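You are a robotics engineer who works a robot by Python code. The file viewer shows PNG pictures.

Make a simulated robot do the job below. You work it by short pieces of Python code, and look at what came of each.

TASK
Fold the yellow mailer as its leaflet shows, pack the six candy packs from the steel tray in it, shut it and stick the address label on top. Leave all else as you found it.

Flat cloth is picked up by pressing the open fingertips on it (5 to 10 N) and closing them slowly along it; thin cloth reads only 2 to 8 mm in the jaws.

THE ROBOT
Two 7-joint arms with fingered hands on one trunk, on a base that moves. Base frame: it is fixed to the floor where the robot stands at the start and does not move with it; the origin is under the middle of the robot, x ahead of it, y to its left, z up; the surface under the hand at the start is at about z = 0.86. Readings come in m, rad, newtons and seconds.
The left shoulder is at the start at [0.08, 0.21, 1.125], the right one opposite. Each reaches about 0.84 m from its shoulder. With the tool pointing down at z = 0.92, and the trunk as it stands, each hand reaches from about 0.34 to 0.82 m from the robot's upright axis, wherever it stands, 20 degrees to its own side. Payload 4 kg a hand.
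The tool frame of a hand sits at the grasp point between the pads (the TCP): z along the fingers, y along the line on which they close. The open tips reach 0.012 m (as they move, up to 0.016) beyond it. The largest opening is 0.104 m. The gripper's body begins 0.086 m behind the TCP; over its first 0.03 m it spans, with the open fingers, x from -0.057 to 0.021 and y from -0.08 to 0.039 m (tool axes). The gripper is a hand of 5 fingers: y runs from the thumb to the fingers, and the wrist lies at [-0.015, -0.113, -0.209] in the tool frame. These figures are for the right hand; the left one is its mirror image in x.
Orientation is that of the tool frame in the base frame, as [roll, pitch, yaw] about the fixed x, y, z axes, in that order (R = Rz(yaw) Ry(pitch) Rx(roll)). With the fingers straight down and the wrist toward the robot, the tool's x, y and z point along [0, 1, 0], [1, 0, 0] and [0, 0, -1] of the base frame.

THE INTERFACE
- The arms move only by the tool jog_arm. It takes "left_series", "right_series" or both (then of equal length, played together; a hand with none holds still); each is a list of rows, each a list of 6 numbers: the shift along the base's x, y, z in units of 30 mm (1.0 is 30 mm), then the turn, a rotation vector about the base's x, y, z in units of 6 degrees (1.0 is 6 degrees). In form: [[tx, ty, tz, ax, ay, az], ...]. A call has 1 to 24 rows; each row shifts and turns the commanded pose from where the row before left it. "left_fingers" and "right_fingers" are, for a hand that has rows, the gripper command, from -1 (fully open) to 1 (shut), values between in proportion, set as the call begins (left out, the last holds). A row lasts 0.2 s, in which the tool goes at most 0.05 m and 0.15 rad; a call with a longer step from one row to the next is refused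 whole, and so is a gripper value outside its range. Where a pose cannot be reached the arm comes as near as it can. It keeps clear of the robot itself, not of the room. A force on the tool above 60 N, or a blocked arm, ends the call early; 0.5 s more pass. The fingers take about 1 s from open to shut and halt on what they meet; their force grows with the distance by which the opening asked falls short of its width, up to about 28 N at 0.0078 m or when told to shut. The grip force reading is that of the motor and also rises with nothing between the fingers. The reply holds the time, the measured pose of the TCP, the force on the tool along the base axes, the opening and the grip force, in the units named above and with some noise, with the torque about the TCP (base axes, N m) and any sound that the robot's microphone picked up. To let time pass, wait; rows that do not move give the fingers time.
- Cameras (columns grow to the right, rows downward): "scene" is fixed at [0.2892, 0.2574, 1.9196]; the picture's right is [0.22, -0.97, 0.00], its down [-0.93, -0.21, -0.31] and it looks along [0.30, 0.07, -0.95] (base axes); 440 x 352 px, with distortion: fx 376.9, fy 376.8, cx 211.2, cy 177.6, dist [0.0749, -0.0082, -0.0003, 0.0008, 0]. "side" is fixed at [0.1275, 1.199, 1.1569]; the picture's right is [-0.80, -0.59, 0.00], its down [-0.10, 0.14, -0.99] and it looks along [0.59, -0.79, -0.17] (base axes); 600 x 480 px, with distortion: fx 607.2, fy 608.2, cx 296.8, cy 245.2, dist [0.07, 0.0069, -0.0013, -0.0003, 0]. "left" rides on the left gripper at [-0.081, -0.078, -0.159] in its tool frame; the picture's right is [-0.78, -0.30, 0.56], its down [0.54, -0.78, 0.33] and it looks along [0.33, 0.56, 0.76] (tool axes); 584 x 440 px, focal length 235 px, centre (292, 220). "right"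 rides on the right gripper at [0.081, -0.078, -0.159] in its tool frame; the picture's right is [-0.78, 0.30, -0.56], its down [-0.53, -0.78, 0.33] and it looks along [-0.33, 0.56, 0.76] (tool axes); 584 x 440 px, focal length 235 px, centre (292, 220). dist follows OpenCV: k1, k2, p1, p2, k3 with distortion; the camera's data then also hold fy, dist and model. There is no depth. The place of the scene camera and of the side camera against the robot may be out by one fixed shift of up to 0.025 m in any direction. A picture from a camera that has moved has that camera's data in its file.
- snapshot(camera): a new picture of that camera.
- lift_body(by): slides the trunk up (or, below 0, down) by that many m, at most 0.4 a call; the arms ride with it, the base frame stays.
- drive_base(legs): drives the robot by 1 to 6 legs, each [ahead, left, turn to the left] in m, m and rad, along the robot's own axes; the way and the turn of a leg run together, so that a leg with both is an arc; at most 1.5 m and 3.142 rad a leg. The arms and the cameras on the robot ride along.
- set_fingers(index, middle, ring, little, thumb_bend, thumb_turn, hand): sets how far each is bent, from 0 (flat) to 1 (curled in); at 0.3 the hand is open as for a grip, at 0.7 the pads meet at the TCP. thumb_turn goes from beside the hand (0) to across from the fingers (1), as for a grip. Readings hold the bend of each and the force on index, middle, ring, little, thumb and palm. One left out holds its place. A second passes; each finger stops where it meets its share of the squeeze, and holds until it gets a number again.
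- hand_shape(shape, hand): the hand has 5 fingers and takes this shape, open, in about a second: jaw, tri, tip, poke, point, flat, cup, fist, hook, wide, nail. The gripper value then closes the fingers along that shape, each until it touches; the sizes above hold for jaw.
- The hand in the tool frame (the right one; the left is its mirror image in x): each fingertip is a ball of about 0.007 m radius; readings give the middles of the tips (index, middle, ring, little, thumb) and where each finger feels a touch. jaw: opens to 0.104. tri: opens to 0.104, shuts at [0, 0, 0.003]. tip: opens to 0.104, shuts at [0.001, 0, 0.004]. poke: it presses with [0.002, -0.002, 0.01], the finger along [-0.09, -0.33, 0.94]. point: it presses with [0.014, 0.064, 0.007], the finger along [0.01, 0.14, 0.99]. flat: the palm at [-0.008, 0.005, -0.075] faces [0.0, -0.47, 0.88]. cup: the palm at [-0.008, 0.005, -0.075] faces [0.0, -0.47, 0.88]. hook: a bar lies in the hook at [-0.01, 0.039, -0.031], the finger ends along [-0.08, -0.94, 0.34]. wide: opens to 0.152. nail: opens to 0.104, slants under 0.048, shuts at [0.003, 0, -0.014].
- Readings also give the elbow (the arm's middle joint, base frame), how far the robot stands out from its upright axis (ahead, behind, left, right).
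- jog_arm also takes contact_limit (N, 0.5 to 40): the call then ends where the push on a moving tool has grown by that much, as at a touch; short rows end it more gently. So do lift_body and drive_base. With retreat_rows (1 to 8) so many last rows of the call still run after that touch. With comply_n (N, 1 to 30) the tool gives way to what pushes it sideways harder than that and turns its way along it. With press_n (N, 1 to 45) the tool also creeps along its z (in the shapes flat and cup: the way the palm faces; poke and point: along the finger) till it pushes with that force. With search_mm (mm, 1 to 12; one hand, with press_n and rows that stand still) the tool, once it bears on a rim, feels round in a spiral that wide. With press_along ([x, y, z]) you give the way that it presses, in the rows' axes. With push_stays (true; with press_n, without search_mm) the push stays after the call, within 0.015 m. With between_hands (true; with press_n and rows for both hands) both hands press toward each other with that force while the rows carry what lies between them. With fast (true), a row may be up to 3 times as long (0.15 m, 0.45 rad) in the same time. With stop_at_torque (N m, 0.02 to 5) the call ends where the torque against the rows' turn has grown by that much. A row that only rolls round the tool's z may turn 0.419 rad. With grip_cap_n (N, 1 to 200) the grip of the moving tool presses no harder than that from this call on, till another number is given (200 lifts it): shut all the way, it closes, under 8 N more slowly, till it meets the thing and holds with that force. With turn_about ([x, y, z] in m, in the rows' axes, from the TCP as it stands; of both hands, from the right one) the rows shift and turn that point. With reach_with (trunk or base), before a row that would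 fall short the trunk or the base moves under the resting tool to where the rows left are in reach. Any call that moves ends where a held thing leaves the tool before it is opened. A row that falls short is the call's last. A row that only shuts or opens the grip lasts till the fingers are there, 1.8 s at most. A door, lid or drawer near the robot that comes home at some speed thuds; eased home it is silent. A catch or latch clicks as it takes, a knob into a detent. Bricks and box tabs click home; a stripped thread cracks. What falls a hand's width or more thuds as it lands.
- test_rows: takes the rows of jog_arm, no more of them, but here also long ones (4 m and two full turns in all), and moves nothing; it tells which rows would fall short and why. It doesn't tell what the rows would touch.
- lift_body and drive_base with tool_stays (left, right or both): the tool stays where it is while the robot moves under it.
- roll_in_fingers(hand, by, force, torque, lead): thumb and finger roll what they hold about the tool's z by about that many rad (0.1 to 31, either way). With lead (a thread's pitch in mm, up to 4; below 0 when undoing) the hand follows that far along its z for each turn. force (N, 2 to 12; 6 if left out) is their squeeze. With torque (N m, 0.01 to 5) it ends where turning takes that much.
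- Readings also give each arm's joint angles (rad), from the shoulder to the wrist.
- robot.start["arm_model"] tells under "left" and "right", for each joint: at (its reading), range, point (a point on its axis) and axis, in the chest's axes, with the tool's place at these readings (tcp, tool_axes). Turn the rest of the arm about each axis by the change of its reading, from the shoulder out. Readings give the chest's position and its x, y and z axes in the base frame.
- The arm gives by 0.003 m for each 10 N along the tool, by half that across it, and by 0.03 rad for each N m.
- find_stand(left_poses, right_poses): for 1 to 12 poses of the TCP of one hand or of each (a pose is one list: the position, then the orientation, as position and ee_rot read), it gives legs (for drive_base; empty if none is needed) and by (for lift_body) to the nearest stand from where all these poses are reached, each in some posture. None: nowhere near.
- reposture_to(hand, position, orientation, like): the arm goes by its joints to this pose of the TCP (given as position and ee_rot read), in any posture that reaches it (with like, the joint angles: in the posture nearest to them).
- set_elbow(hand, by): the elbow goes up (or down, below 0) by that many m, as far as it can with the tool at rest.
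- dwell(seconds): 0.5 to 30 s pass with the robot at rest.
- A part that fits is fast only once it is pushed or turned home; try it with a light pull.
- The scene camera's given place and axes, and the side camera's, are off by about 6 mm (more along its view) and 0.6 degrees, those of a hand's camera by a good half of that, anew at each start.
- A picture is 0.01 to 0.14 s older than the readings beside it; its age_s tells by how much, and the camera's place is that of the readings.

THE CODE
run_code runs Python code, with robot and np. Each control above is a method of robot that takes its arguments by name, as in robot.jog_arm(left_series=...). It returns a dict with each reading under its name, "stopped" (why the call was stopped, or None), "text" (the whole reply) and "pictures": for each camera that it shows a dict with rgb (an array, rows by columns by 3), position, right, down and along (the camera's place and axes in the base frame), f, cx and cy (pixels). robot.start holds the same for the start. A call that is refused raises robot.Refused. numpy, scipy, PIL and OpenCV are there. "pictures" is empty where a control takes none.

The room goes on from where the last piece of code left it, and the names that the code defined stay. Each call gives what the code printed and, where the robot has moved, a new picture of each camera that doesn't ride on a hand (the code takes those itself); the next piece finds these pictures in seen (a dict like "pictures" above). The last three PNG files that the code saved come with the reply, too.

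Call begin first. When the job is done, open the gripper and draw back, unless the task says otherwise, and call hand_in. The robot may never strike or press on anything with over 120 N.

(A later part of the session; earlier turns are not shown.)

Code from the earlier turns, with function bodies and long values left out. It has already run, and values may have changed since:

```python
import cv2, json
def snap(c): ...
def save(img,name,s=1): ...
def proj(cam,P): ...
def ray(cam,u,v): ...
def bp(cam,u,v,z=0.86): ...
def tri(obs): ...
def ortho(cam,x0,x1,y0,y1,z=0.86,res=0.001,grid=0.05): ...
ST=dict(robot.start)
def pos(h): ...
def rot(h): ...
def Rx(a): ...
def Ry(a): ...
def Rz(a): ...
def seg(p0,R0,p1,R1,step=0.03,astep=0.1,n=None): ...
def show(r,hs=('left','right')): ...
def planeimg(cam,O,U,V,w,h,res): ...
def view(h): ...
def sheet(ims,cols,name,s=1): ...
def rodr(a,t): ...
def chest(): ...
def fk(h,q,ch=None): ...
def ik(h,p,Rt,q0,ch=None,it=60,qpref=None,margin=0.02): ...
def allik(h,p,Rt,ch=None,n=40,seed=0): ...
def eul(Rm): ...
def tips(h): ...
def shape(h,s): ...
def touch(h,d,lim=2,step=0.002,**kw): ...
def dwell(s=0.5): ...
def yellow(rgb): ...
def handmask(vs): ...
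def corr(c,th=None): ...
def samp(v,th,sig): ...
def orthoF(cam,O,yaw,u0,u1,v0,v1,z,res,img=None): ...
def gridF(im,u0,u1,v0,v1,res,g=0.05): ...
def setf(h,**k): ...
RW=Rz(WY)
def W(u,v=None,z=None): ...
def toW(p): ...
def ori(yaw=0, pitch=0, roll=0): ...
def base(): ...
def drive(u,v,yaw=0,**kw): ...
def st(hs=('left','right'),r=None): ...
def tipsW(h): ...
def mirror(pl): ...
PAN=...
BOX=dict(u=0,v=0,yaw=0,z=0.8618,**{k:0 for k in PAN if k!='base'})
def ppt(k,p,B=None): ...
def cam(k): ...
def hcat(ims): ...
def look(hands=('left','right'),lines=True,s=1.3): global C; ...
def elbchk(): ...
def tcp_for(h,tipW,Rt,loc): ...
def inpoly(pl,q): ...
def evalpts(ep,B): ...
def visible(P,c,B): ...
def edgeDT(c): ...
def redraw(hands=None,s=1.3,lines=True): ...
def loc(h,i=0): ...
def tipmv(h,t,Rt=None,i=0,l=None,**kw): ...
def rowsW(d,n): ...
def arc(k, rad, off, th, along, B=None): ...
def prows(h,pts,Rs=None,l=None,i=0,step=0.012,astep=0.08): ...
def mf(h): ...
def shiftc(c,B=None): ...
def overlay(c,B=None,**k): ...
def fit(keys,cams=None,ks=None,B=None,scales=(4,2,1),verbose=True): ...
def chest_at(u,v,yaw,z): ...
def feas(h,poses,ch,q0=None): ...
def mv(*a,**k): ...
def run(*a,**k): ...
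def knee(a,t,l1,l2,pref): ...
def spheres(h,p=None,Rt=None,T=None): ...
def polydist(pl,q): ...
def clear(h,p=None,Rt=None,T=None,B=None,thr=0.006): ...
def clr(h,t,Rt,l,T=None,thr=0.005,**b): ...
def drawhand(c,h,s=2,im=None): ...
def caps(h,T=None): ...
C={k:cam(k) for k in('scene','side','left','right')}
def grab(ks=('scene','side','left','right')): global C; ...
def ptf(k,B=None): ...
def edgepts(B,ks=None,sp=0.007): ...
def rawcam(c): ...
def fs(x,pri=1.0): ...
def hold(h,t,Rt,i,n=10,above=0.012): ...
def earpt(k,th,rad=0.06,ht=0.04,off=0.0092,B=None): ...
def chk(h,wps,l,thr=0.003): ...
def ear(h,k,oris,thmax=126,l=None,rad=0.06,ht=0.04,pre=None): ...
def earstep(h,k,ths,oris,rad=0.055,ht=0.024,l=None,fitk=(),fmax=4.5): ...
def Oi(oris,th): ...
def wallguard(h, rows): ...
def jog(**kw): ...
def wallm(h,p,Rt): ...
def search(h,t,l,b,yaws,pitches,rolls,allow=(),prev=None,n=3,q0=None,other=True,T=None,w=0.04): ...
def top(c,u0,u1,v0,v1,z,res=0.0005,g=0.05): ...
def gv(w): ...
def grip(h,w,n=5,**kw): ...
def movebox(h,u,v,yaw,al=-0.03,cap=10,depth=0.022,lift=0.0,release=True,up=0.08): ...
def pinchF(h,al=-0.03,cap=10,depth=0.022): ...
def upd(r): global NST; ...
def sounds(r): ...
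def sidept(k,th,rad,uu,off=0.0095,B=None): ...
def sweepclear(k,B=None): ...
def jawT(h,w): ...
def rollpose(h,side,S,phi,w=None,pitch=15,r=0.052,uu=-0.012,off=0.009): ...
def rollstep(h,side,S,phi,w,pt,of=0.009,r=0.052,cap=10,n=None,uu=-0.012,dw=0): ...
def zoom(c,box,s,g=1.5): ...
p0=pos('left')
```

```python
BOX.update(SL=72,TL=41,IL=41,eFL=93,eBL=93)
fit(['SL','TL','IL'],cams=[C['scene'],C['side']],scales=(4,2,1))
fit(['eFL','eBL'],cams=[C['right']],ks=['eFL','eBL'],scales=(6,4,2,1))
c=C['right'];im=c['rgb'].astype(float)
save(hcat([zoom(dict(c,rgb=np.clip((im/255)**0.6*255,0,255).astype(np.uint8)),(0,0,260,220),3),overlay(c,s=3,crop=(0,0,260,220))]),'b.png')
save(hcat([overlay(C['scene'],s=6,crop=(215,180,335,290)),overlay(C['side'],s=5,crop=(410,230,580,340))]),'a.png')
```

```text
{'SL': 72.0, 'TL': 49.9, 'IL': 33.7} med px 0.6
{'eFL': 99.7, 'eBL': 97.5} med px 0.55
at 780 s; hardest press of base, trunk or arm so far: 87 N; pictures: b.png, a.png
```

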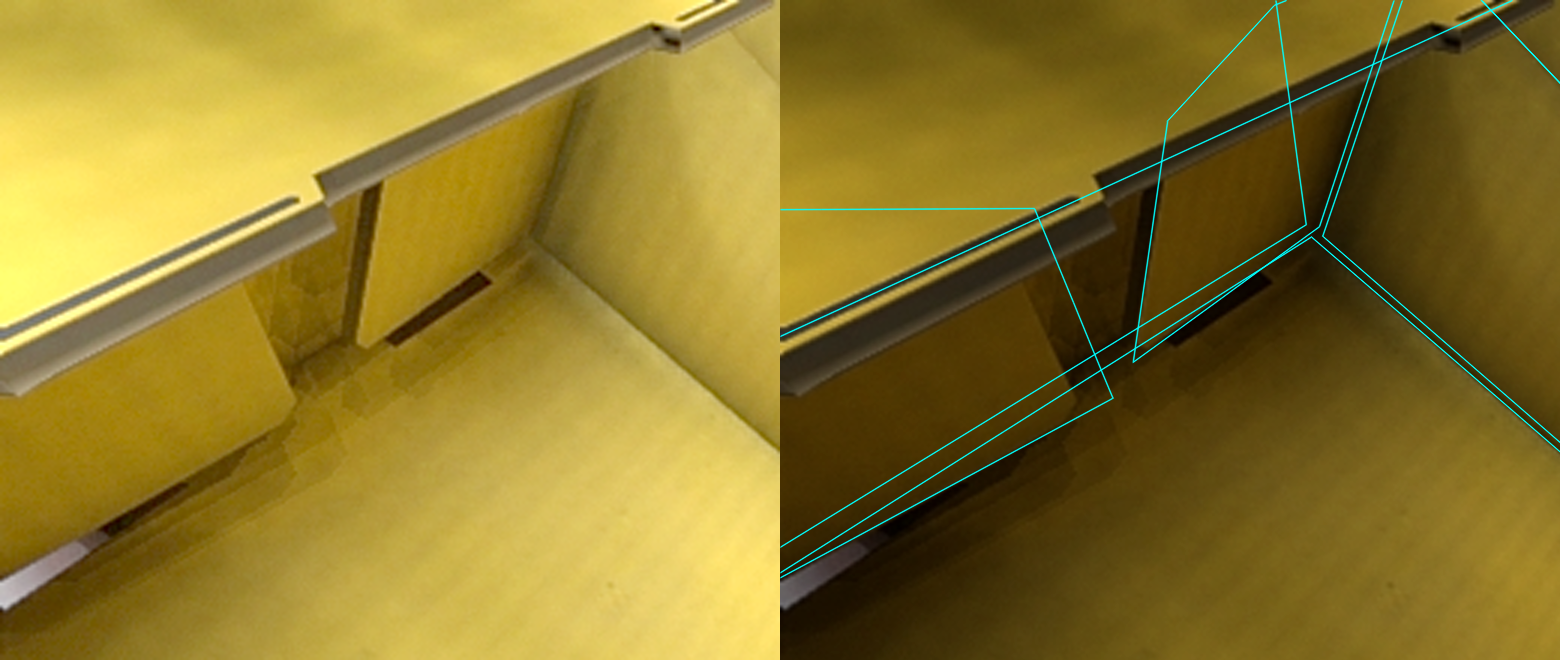

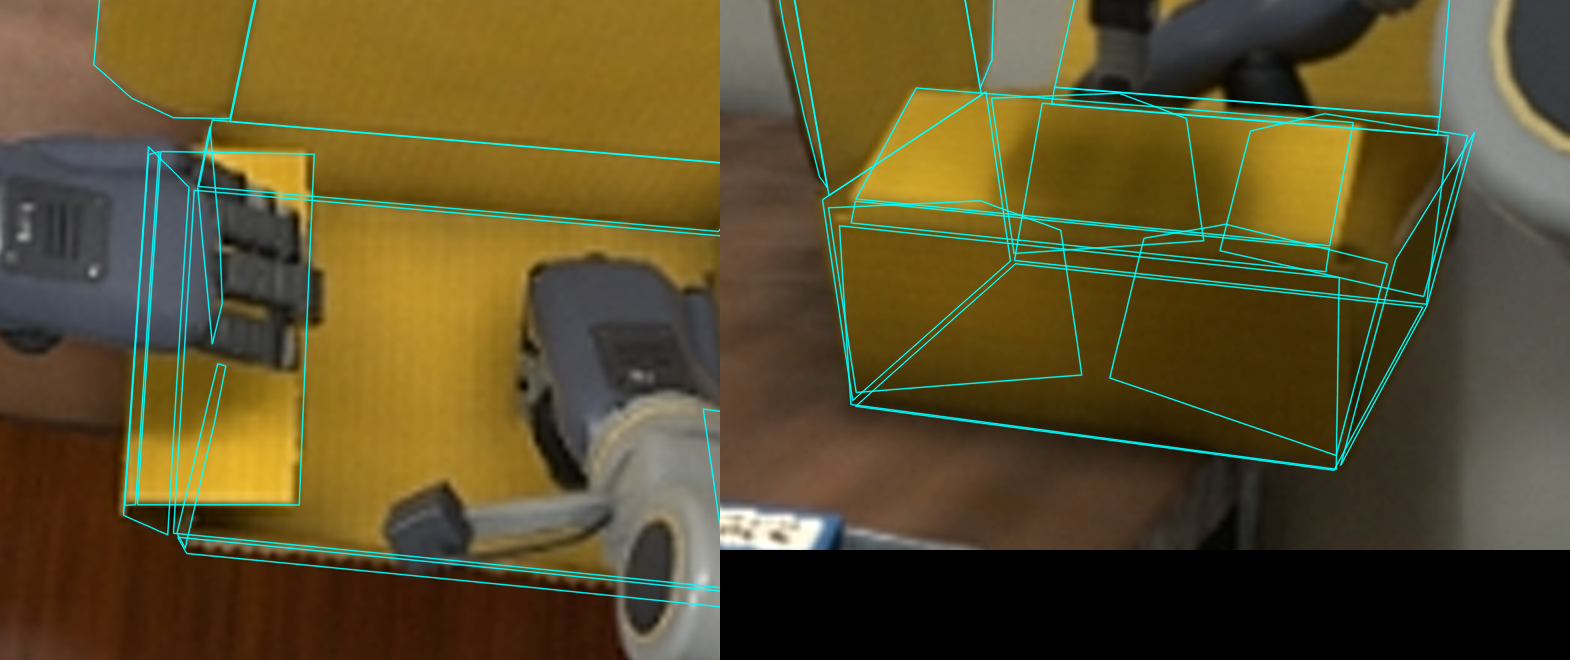

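```python
t0=tipsW('right')[0]
run('right',rowsW([0,0,0.012],4)) if False else None
tipmv('right',t0+[0,0,0.012],step=0.004);print(mf('right'))
yb=BOX['yaw']
for t in ([t0[0]-0.005,t0[1]-0.005,0.93],[t0[0]-0.01,t0[1]-0.02,0.99]):
    print(clr('right',t,ori(8,-3),loc('right',0),thr=0.012))
tipmv('right',[t0[0]-0.005,t0[1]-0.005,0.93],ori(8,-3))
tipmv('right',[t0[0]-0.01,t0[1]-0.02,0.99],ori(5,0))
grab();fit(['F','B','u','v','yaw','SR','eFR','eBR'],cams=[C['scene'],C['side'],C['right']])
redraw()
```

```text
[-0.54  0.07  1.22]
[]
[]
{'F': 83.0, 'B': 79.3, 'u': -0.102, 'v': 0.0462, 'yaw': 2.6, 'SR': 55.8, 'eFR': 102.3, 'eBR': 99.9} med px 0.61
at 784 s; hardest press of base, trunk or arm so far: 87 N; pictures: scene, side, a.png, b.png
```

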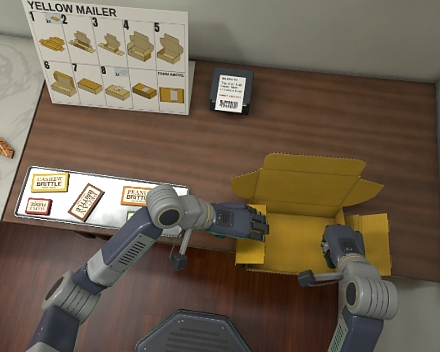

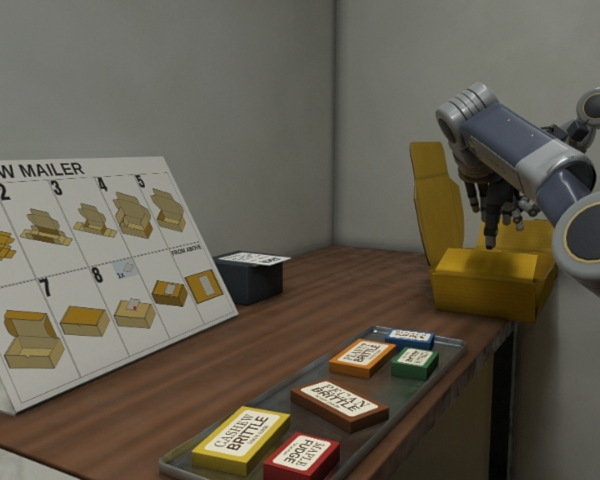

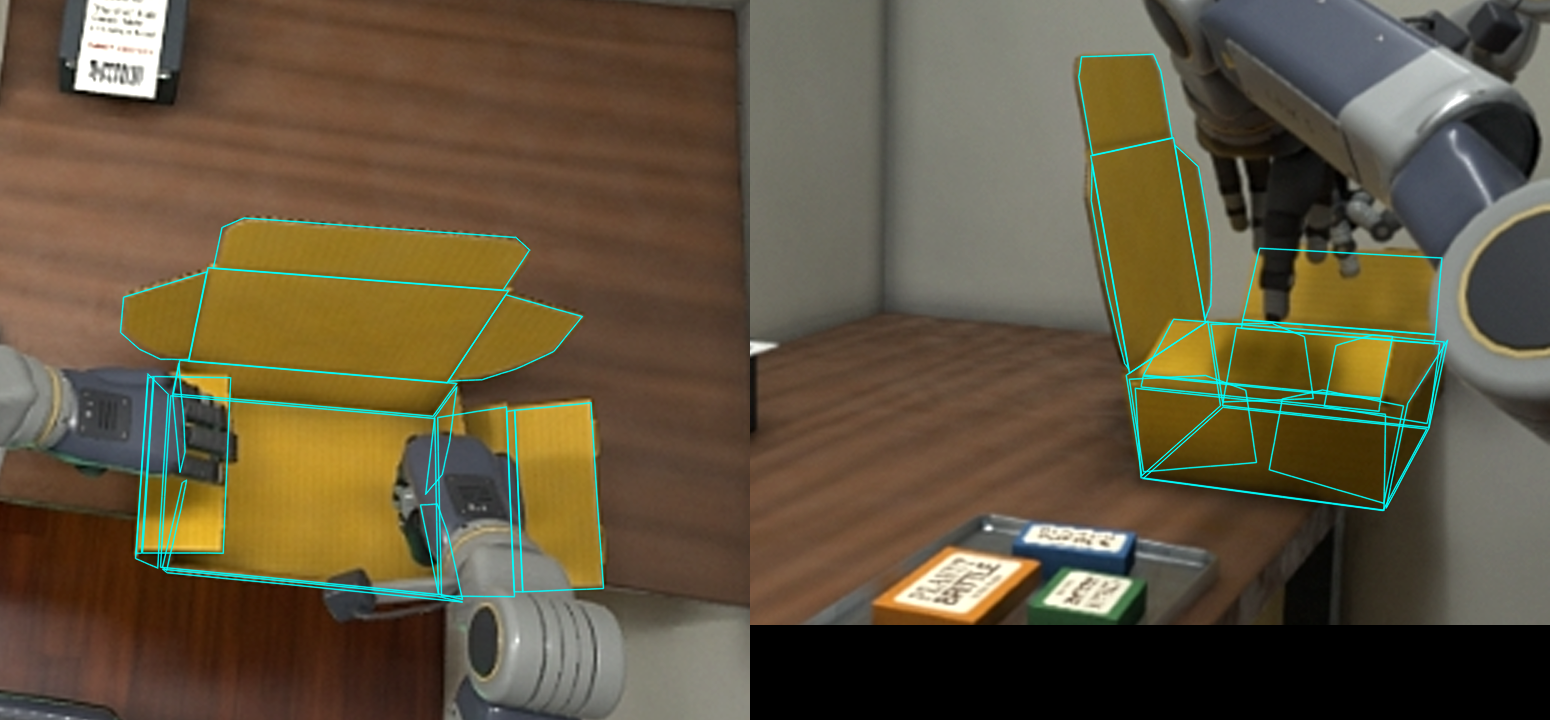

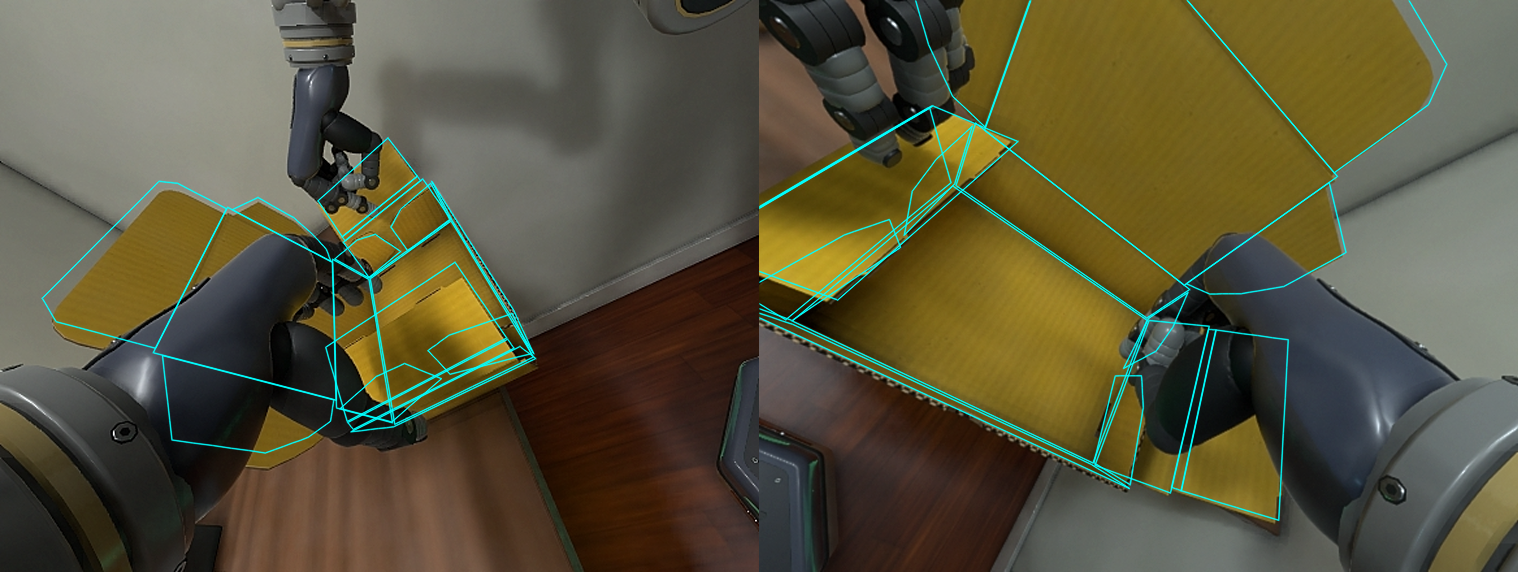

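```python
mv('right',W(-0.10,-0.04,1.03),ori(4,0),quiet=True)
shape('right','jaw');dwell(0.5)
c1=cam('right')
Rt=ori(4,0);print(feas('right',[((-0.085,-0.125,1.03),Rt,(0,0,0))],chest()),wallm('right',W(-0.085,-0.125,1.03),Rt))
mv('right',W(-0.085,-0.125,1.03),Rt,quiet=True);elbchk()
grab();c2=C['right']
save(hcat([zoom(c1,(170,180,420,430),3),zoom(c2,(170,180,420,430),3)]),'a.png')
save(hcat([overlay(c1,s=3,crop=(170,180,420,430)),overlay(c2,s=3,crop=(170,180,420,430))]),'b.png')
save(zoom(C['left'],(250,90,430,250),6),'c.png')
```

```text
[(np.float64(0.0), [1.0, 0.7, -0.5, 1.7, 0.7, -1.6, -0.3], [-0.41, -0.09, 1.04])] 0.1071540577130165
at 788 s; hardest press of base, trunk or arm so far: 87 N; pictures: scene, side, a.png, b.png, c.png
```

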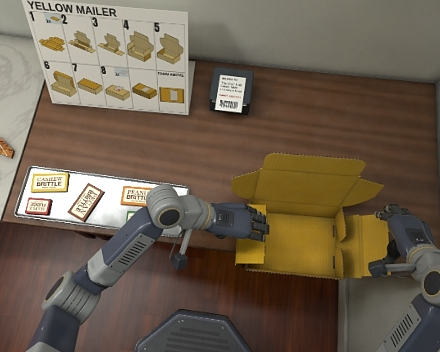

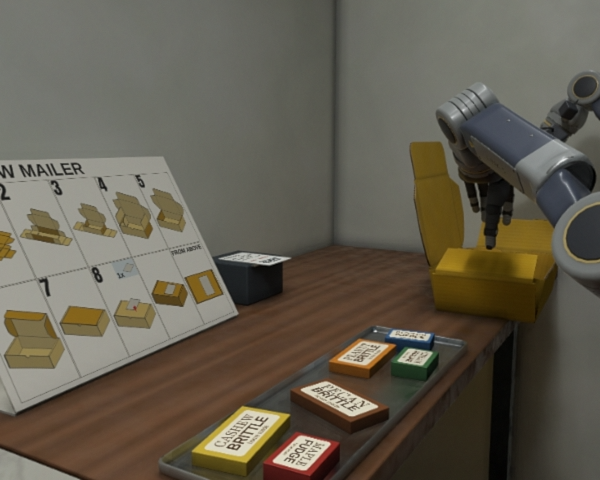

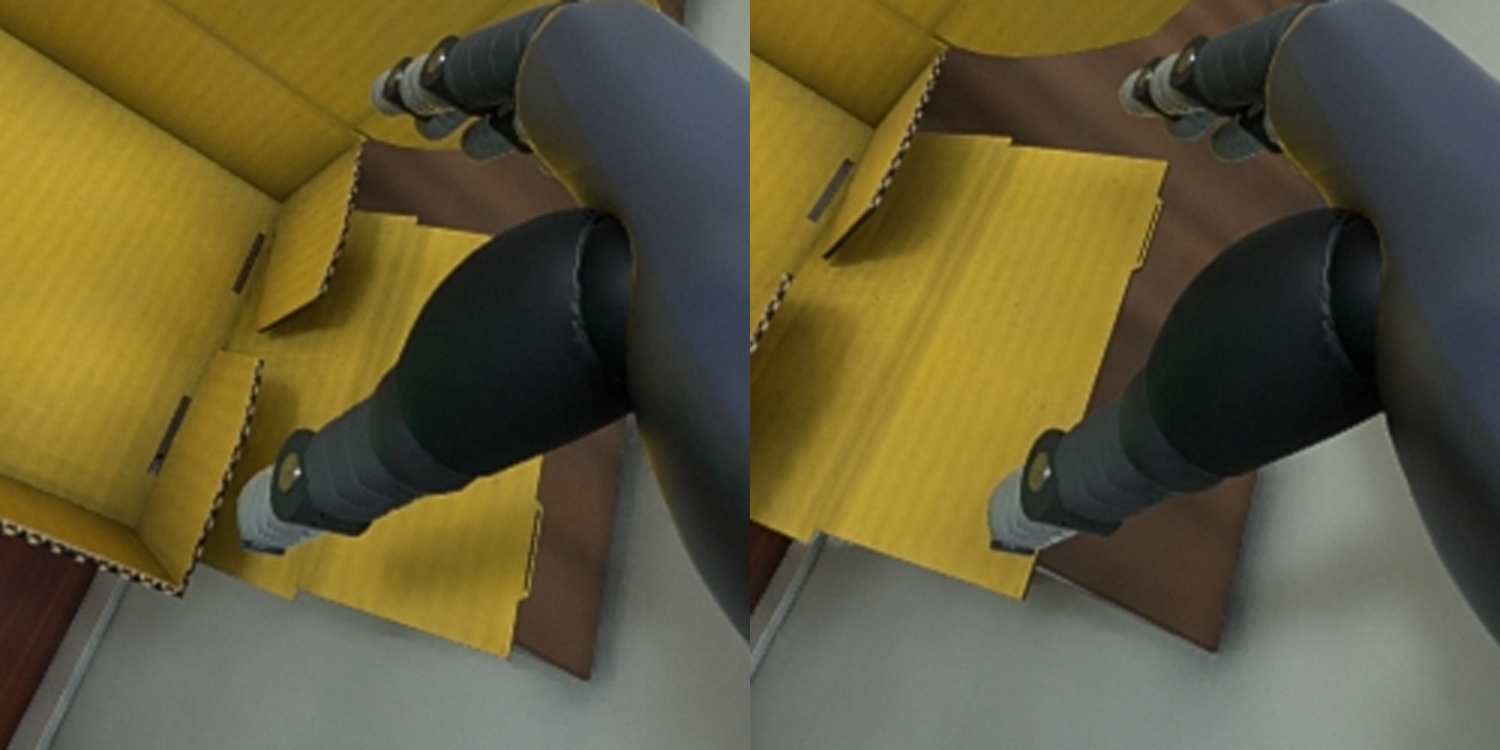

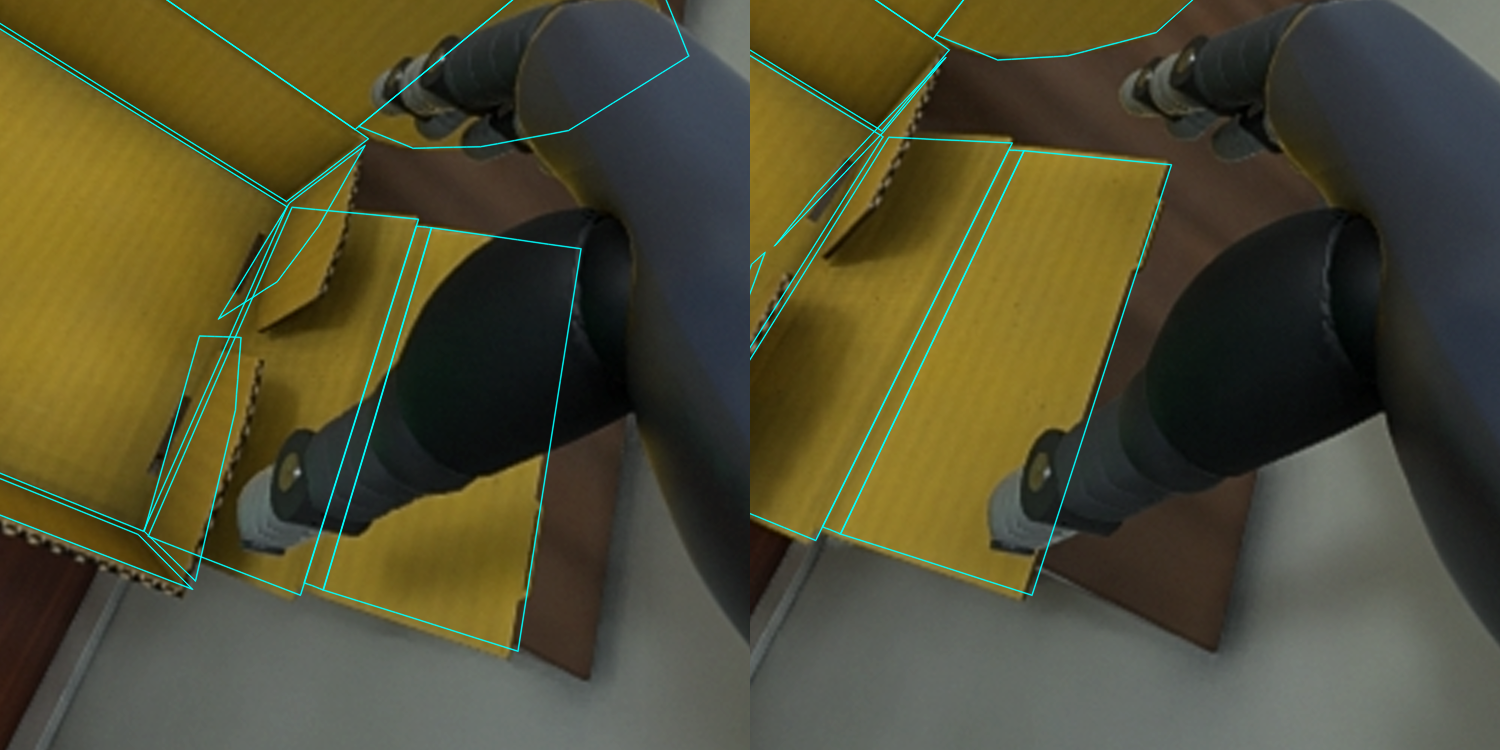

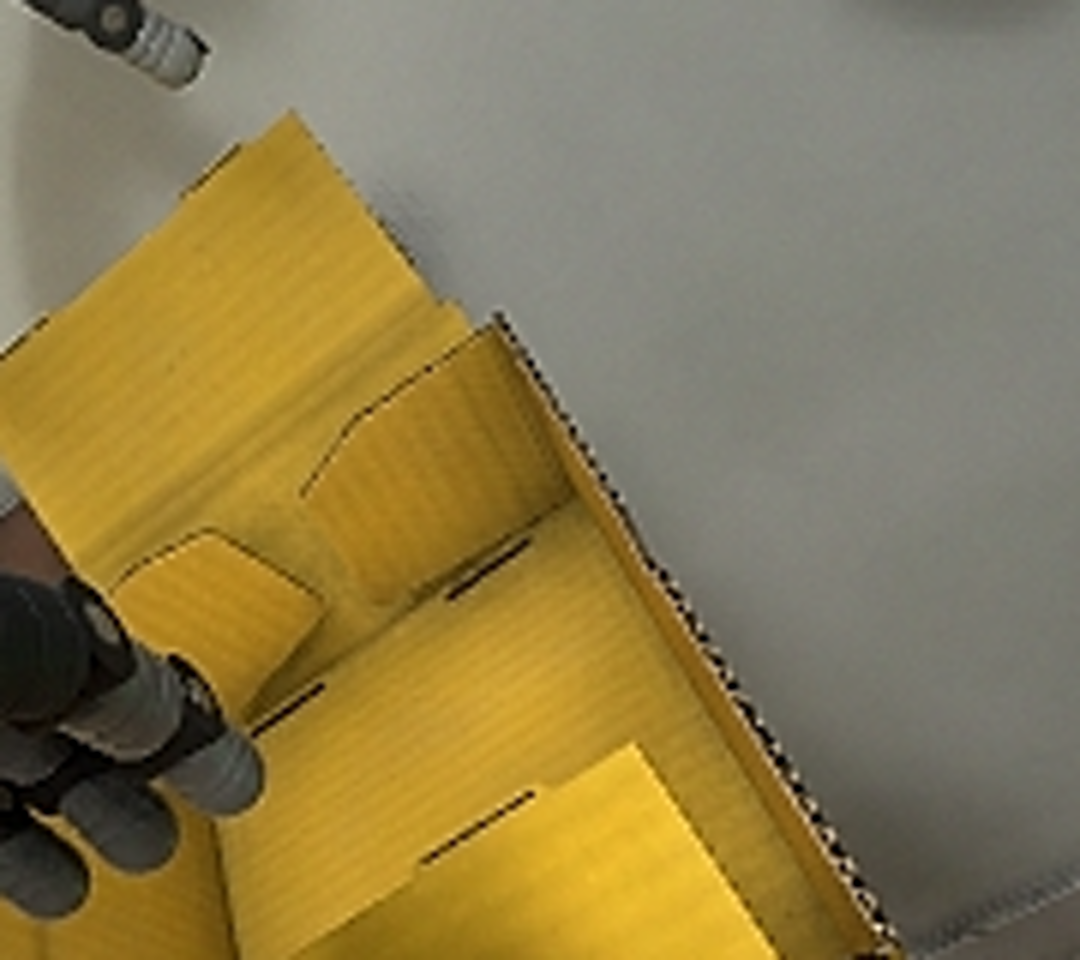

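```python
BOX.update(eFR=95,eBR=85,F=80.5)
for k in ('eFL','eFR','eBL','eBR'):
    s=1 if k[-1]=='L' else -1;su=1 if k[1]=='B' else -1
    PAN[k]=(PAN[k][0],PAN[k][1],[(su*0.082,s*0.119),(su*0.082,s*0.193),(su*0.133,s*0.193),(su*0.146,s*0.169),(su*0.149,s*0.119)])
fit(['eFR','eBR','F','B','SR','u','v','yaw'],cams=[c1,c2,C['scene']],scales=(3,2,1))
save(hcat([overlay(c1,s=5,crop=(200,210,320,390)),overlay(c2,s=5,crop=(130,180,250,360))]),'b.png')
save(hcat([zoom(c1,(200,210,320,390),5),zoom(c2,(130,180,250,360),5)]),'a.png')
```

```text
{'eFR': 91.6, 'eBR': 85.3, 'F': 83.6, 'B': 79.8, 'SR': 57.3, 'u': -0.1023, 'v': 0.0481, 'yaw': 2.3} med px 0.58
at 788 s; hardest press of base, trunk or arm so far: 87 N; pictures: b.png, a.png
```

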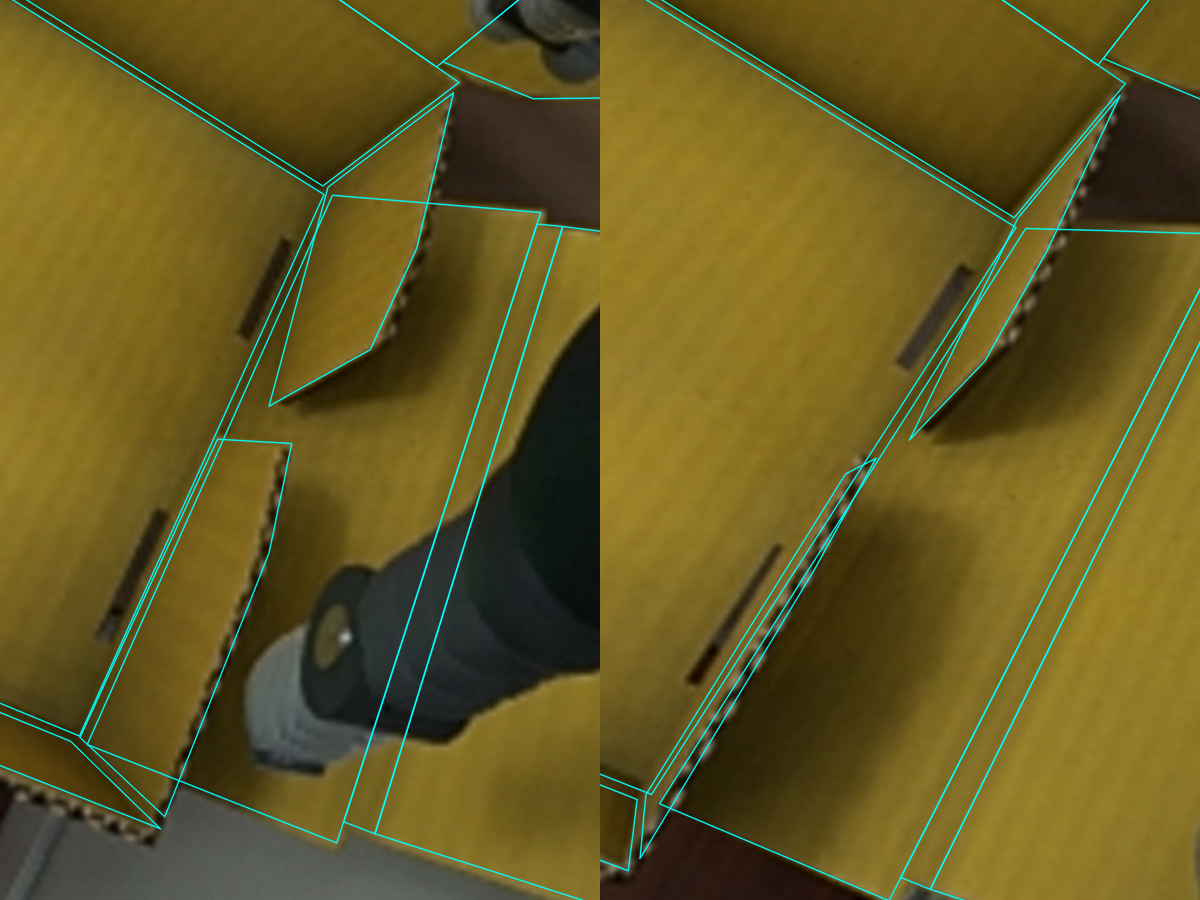

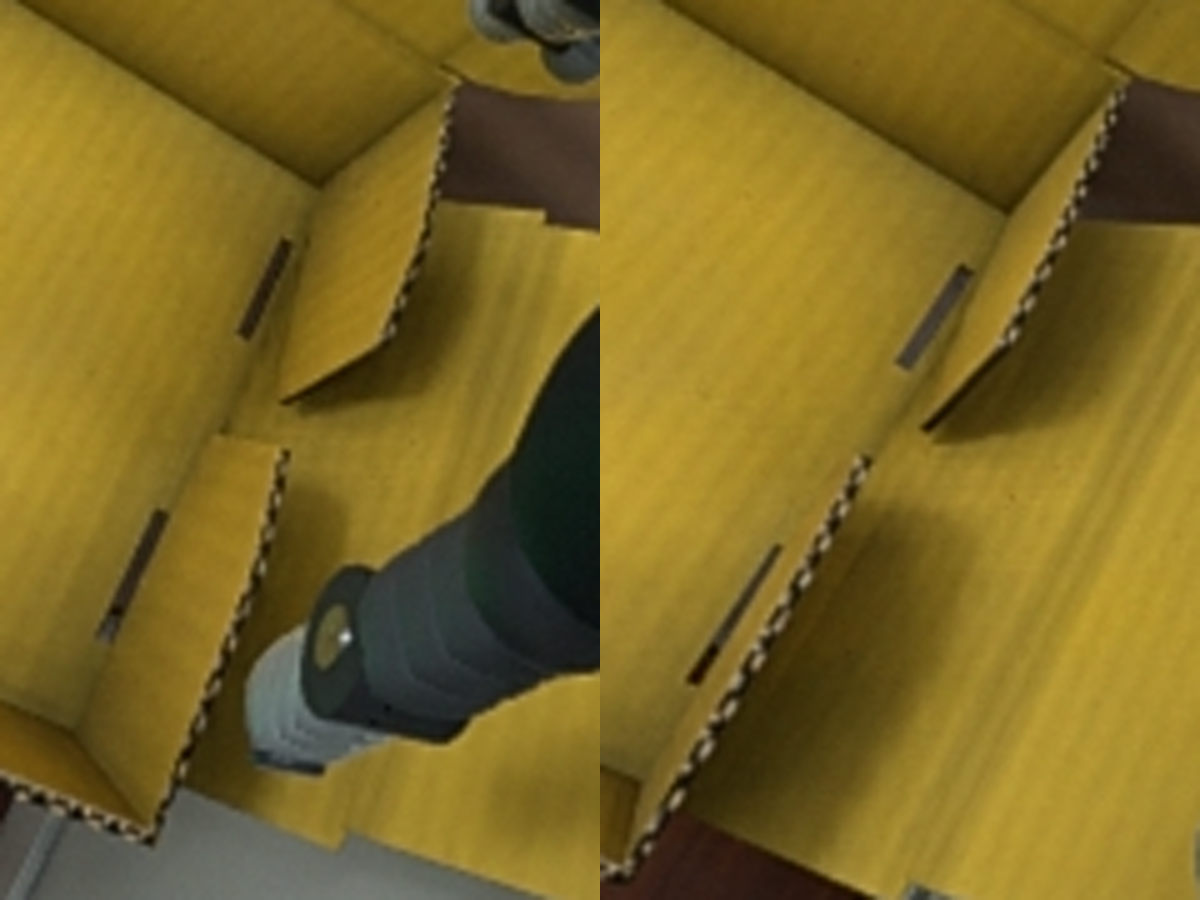

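```python
def px(o,s,p): return (o[0]+(p[0]+0.5)/s-0.5,o[1]+(p[1]+0.5)/s-0.5)
def toB(w,B=None):
    Rb,tb=ptf('base',B);return (np.array(w)-tb)@Rb
EP={}
for n,a,b in [('Bh',(457,85),(525,88)),('Bt',(388,338),(408,343)),('Bb',(283,403),(325,432)),('Fh',(153,838),(28,872)),('Ft',(284,452),(265,458)),('slotB',(287,238),(366,266)),('slotB2',(241,338),(301,368))]:
    p,e=tri([(c1,*px((200,210),5,a)),(c2,*px((130,180),5,b))]);EP[n]=toW(p);print(n,np.round(EP[n],4),np.round(toB(EP[n]),4),e)
print(np.round(tipsW('right'),4));print([np.round(loc('right',i),4) for i in range(5)])
```

```text
Bh [-0.0035 -0.069   0.9328] [ 0.094  -0.1209  0.071 ] [array([-0.,  0.]), array([ 0., -0.])]
Bt [-0.0769 -0.0798  0.9332] [ 0.0203 -0.1287  0.0714] [array([ 0.2, -0.5]), array([-0.3,  0.5])]
Bb [-0.0884 -0.0801  0.884 ] [ 0.0087 -0.1287  0.0222] [array([ 0.1, -0.3]), array([-0.2,  0.4])]
Fh [-0.1872 -0.0759  0.9322] [-0.0898 -0.1205  0.0704] [array([ 0.3, -0.9]), array([-0.6,  1. ])]
Ft [-0.1115 -0.0692  0.9281] [-0.0139 -0.1168  0.0663] [array([ 0.3, -0.7]), array([-0.4,  0.7])]
slotB [-0.0385 -0.0658  0.8644] [ 0.0592 -0.1163  0.0026] [array([ 0.2, -0.3]), array([-0.2,  0.3])]
slotB2 [-0.0716 -0.0677  0.8627] [ 0.026  -0.1168  0.0009] [array([ 0.2, -0.4]), array([-0.3,  0.5])]
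[[-0.0296 -0.1154  1.0282]
 [-0.0265 -0.1318  1.0268]
 [-0.0242 -0.1489  1.0295]
 [-0.0258 -0.1644  1.0506]
 [-0.1452 -0.1294  1.0293]]
[array([0.0059, 0.0567, 0.0032]), array([-0.0106,  0.0586,  0.0047]), array([-0.0279,  0.0597,  0.002 ]), array([-0.0433,  0.0571, -0.019 ]), array([ 0.    , -0.0596,  0.0017])]
at 788 s; hardest press of base, trunk or arm so far: 87 N; pictures: none, as the robot has not moved
```

```python
TT={}
for w in (0.05,0.066,0.082):
    grip('right',w,5);TT[w]=np.array([loc('right',i) for i in range(5)]);print(w,ST['right_gripper_width'],np.round(TT[w][[0,1,4]],4).tolist())
def tipsw(w):
    ws=sorted(TT);A=np.array([TT[k] for k in ws])
    from scipy.interpolate import interp1d
    return interp1d(ws,A,axis=0,fill_value='extrapolate')(w)
def twopose(a,b,roll=0):
    # a thumb centre, b index centre (W); returns p,R,w,T
    from scipy.optimize import least_squares
    a=np.array(a);b=np.array(b)
    def f(x):
        T=tipsw(x[2]);return ori(x[0],x[1],roll)@(T[0]-T[4])-RW@(b-a)
    o=least_squares(f,[0,0,0.06],x_scale=[1,1,0.001]);T=tipsw(o.x[2]);Rt=ori(o.x[0],o.x[1],roll)
    return W(a)-Rt@T[4],Rt,o.x[2],T,o.x
BOX.update(F=81.5,B=79,eFR=93,eBR=83.5)
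A0=np.array([-0.142,-0.0719,0.934+0.007]);B0=np.array([-0.0475,-0.0755,0.937+0.007])
A1=ppt('base',[-0.034,-0.1185,0.0675+0.007]);B1=ppt('base',[0.034,-0.1225,0.0675+0.007]);print(A1,B1)
for roll in (0,-8,8):
  for a,b,bb in ((A0,B0,{}),(A1,B1,dict(F=90,B=90,eBR=88))):
    p,Rt,w,T,x=twopose(a,b,roll)
    print(roll,np.round(x,3),clear('right',p,Rt,T,dict(BOX,**bb),0.008),feas('right',[(toW(p),Rt,(0,0,0))],chest()))
```

```text
0.05 0.05 [[0.0062, 0.0317, 0.0041], [-0.0108, 0.0317, 0.004], [0.0, -0.0329, 0.0033]]
0.066 0.0671 [[0.0058, 0.0405, 0.0036], [-0.0105, 0.0401, 0.0038], [-0.0004, -0.0402, 0.0028]]
0.082 0.0835 [[0.0057, 0.0471, 0.0036], [-0.0115, 0.0478, 0.0041], [-0.0002, -0.0488, 0.0031]]
[-0.13152141 -0.07170241  0.9363    ] [-0.06341602 -0.07298913  0.9363    ]
0 [-5.776  2.142  0.08 ] [(-5, 'eFR', 'thumbD'), (-3, 'eBR', 'indexD'), (4, 'IR', 'littleD'), (8, 'IR', 'ringD')] [(np.float64(0.0), [1.0, 0.4, -0.6, 1.8, 0.3, -1.4, -0.2], [-0.46, -0.01, 0.99])]
0 [-6.305  0.676  0.053] [(-4, 'eFR', 'thumbD'), (-3, 'eBR', 'indexD'), (1, 'IR', 'littleD'), (6, 'IR', 'ringD'), (6, 'TR', 'ringD')] [(np.float64(0.0), [1.0, 0.4, -0.6, 1.8, 0.3, -1.4, -0.1], [-0.46, -0.01, 0.99])]
-8 [-6.068  2.665  0.08 ] [(-5, 'eFR', 'thumbD'), (-3, 'eBR', 'indexD')] [(np.float64(0.0), [1.0, 0.3, -0.7, 1.8, 0.2, -1.4, -0.1], [-0.47, -0.01, 0.99])]
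-8 [-6.356  1.412  0.053] [(-4, 'eFR', 'thumbD'), (-3, 'eBR', 'indexD'), (7, 'IR', 'littleD')] [(np.float64(0.0), [1.0, 0.3, -0.7, 1.8, 0.2, -1.4, -0.1], [-0.47, -0.01, 0.99])]
8 [-5.556  1.654  0.08 ] [(-5, 'eFR', 'thumbD'), (-3, 'eBR', 'indexD'), (-2, 'IR', 'littleD'), (5, 'IR', 'littleM'), (5, 'IR', 'ringD'), (6, 'TR', 'ringD'), (8, 'eBR', 'middleD')] [(np.float64(0.0), [1.0, 0.4, -0.6, 1.7, 0.5, -1.4, -0.2], [-0.46, -0.02, 0.99])]
8 [-6.356 -0.06   0.053] [(-4, 'IR', 'littleD'), (-4, 'eFR', 'thumbD'), (-3, 'eBR', 'indexD'), (2, 'IR', 'littleM'), (3, 'IR', 'ringD'), (3, 'TR', 'ringD'), (4, 'SR', 'ringD'), (7, 'TR', 'littleD'), (8, 'eBR', 'middleD')] [(np.float64(0.0), [1.0, 0.4, -0.6, 1.7, 0.5, -1.4, -0.2], [-0.46, -0.02, 0.99])]
at 793 s; hardest press of base, trunk or arm so far: 87 N; pictures: scene, side
```

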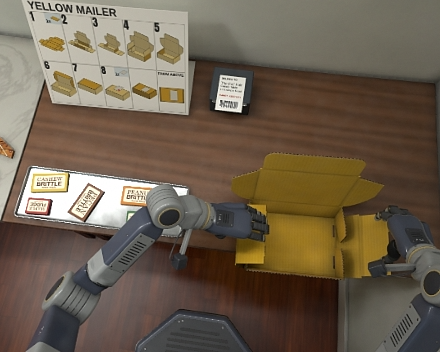

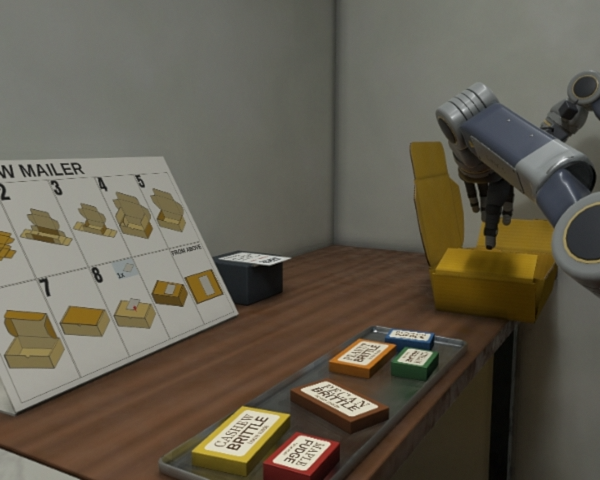

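```python
RL=-6
p,Rt,w,T,x=twopose(A0,B0,RL)
grip('right',w,3)
mv('right',p+[0,0,0.085],Rt,quiet=True);mv('right',p+[0,0,0.02],Rt,quiet=True);mv('right',p+[0,0,0.005],Rt,step=0.005,quiet=True)
print(mf('right'),ST['right_finger forces'],np.round(tipsW('right')[[4,0]],4))
grab();c=C['right']
def mark(c,box,s,pts,g=1.5):
    im=zoom(c,box,s,g)
    for t in pts:
        uv=proj(shiftc(c),W(t))[0];q=((uv-box[:2]+0.5)*s-0.5).astype(int);cv2.drawMarker(im,tuple(int(a) for a in q),(255,0,255),cv2.MARKER_CROSS,14,1)
    return im
tw=tipsW('right');pts=[tw[4],tw[0],tw[4]-[0,0,0.012],tw[0]-[0,0,0.012]]
save(mark(c,(200,160,380,440),4,pts),'b.png')
save(hcat([mark(C['scene'],(300,200,400,300),7,pts),zoom(C['left'],(250,90,400,220),6)]),'a.png')
```

```text
[-0.23 -0.04  0.22] [0.0, 0.0, 0.0, 0.1, 0.0, 0.1] [[-0.1442 -0.0709  0.9464]
 [-0.049  -0.0732  0.951 ]]
at 797 s; hardest press of base, trunk or arm so far: 87 N; pictures: scene, side, b.png, a.png
```

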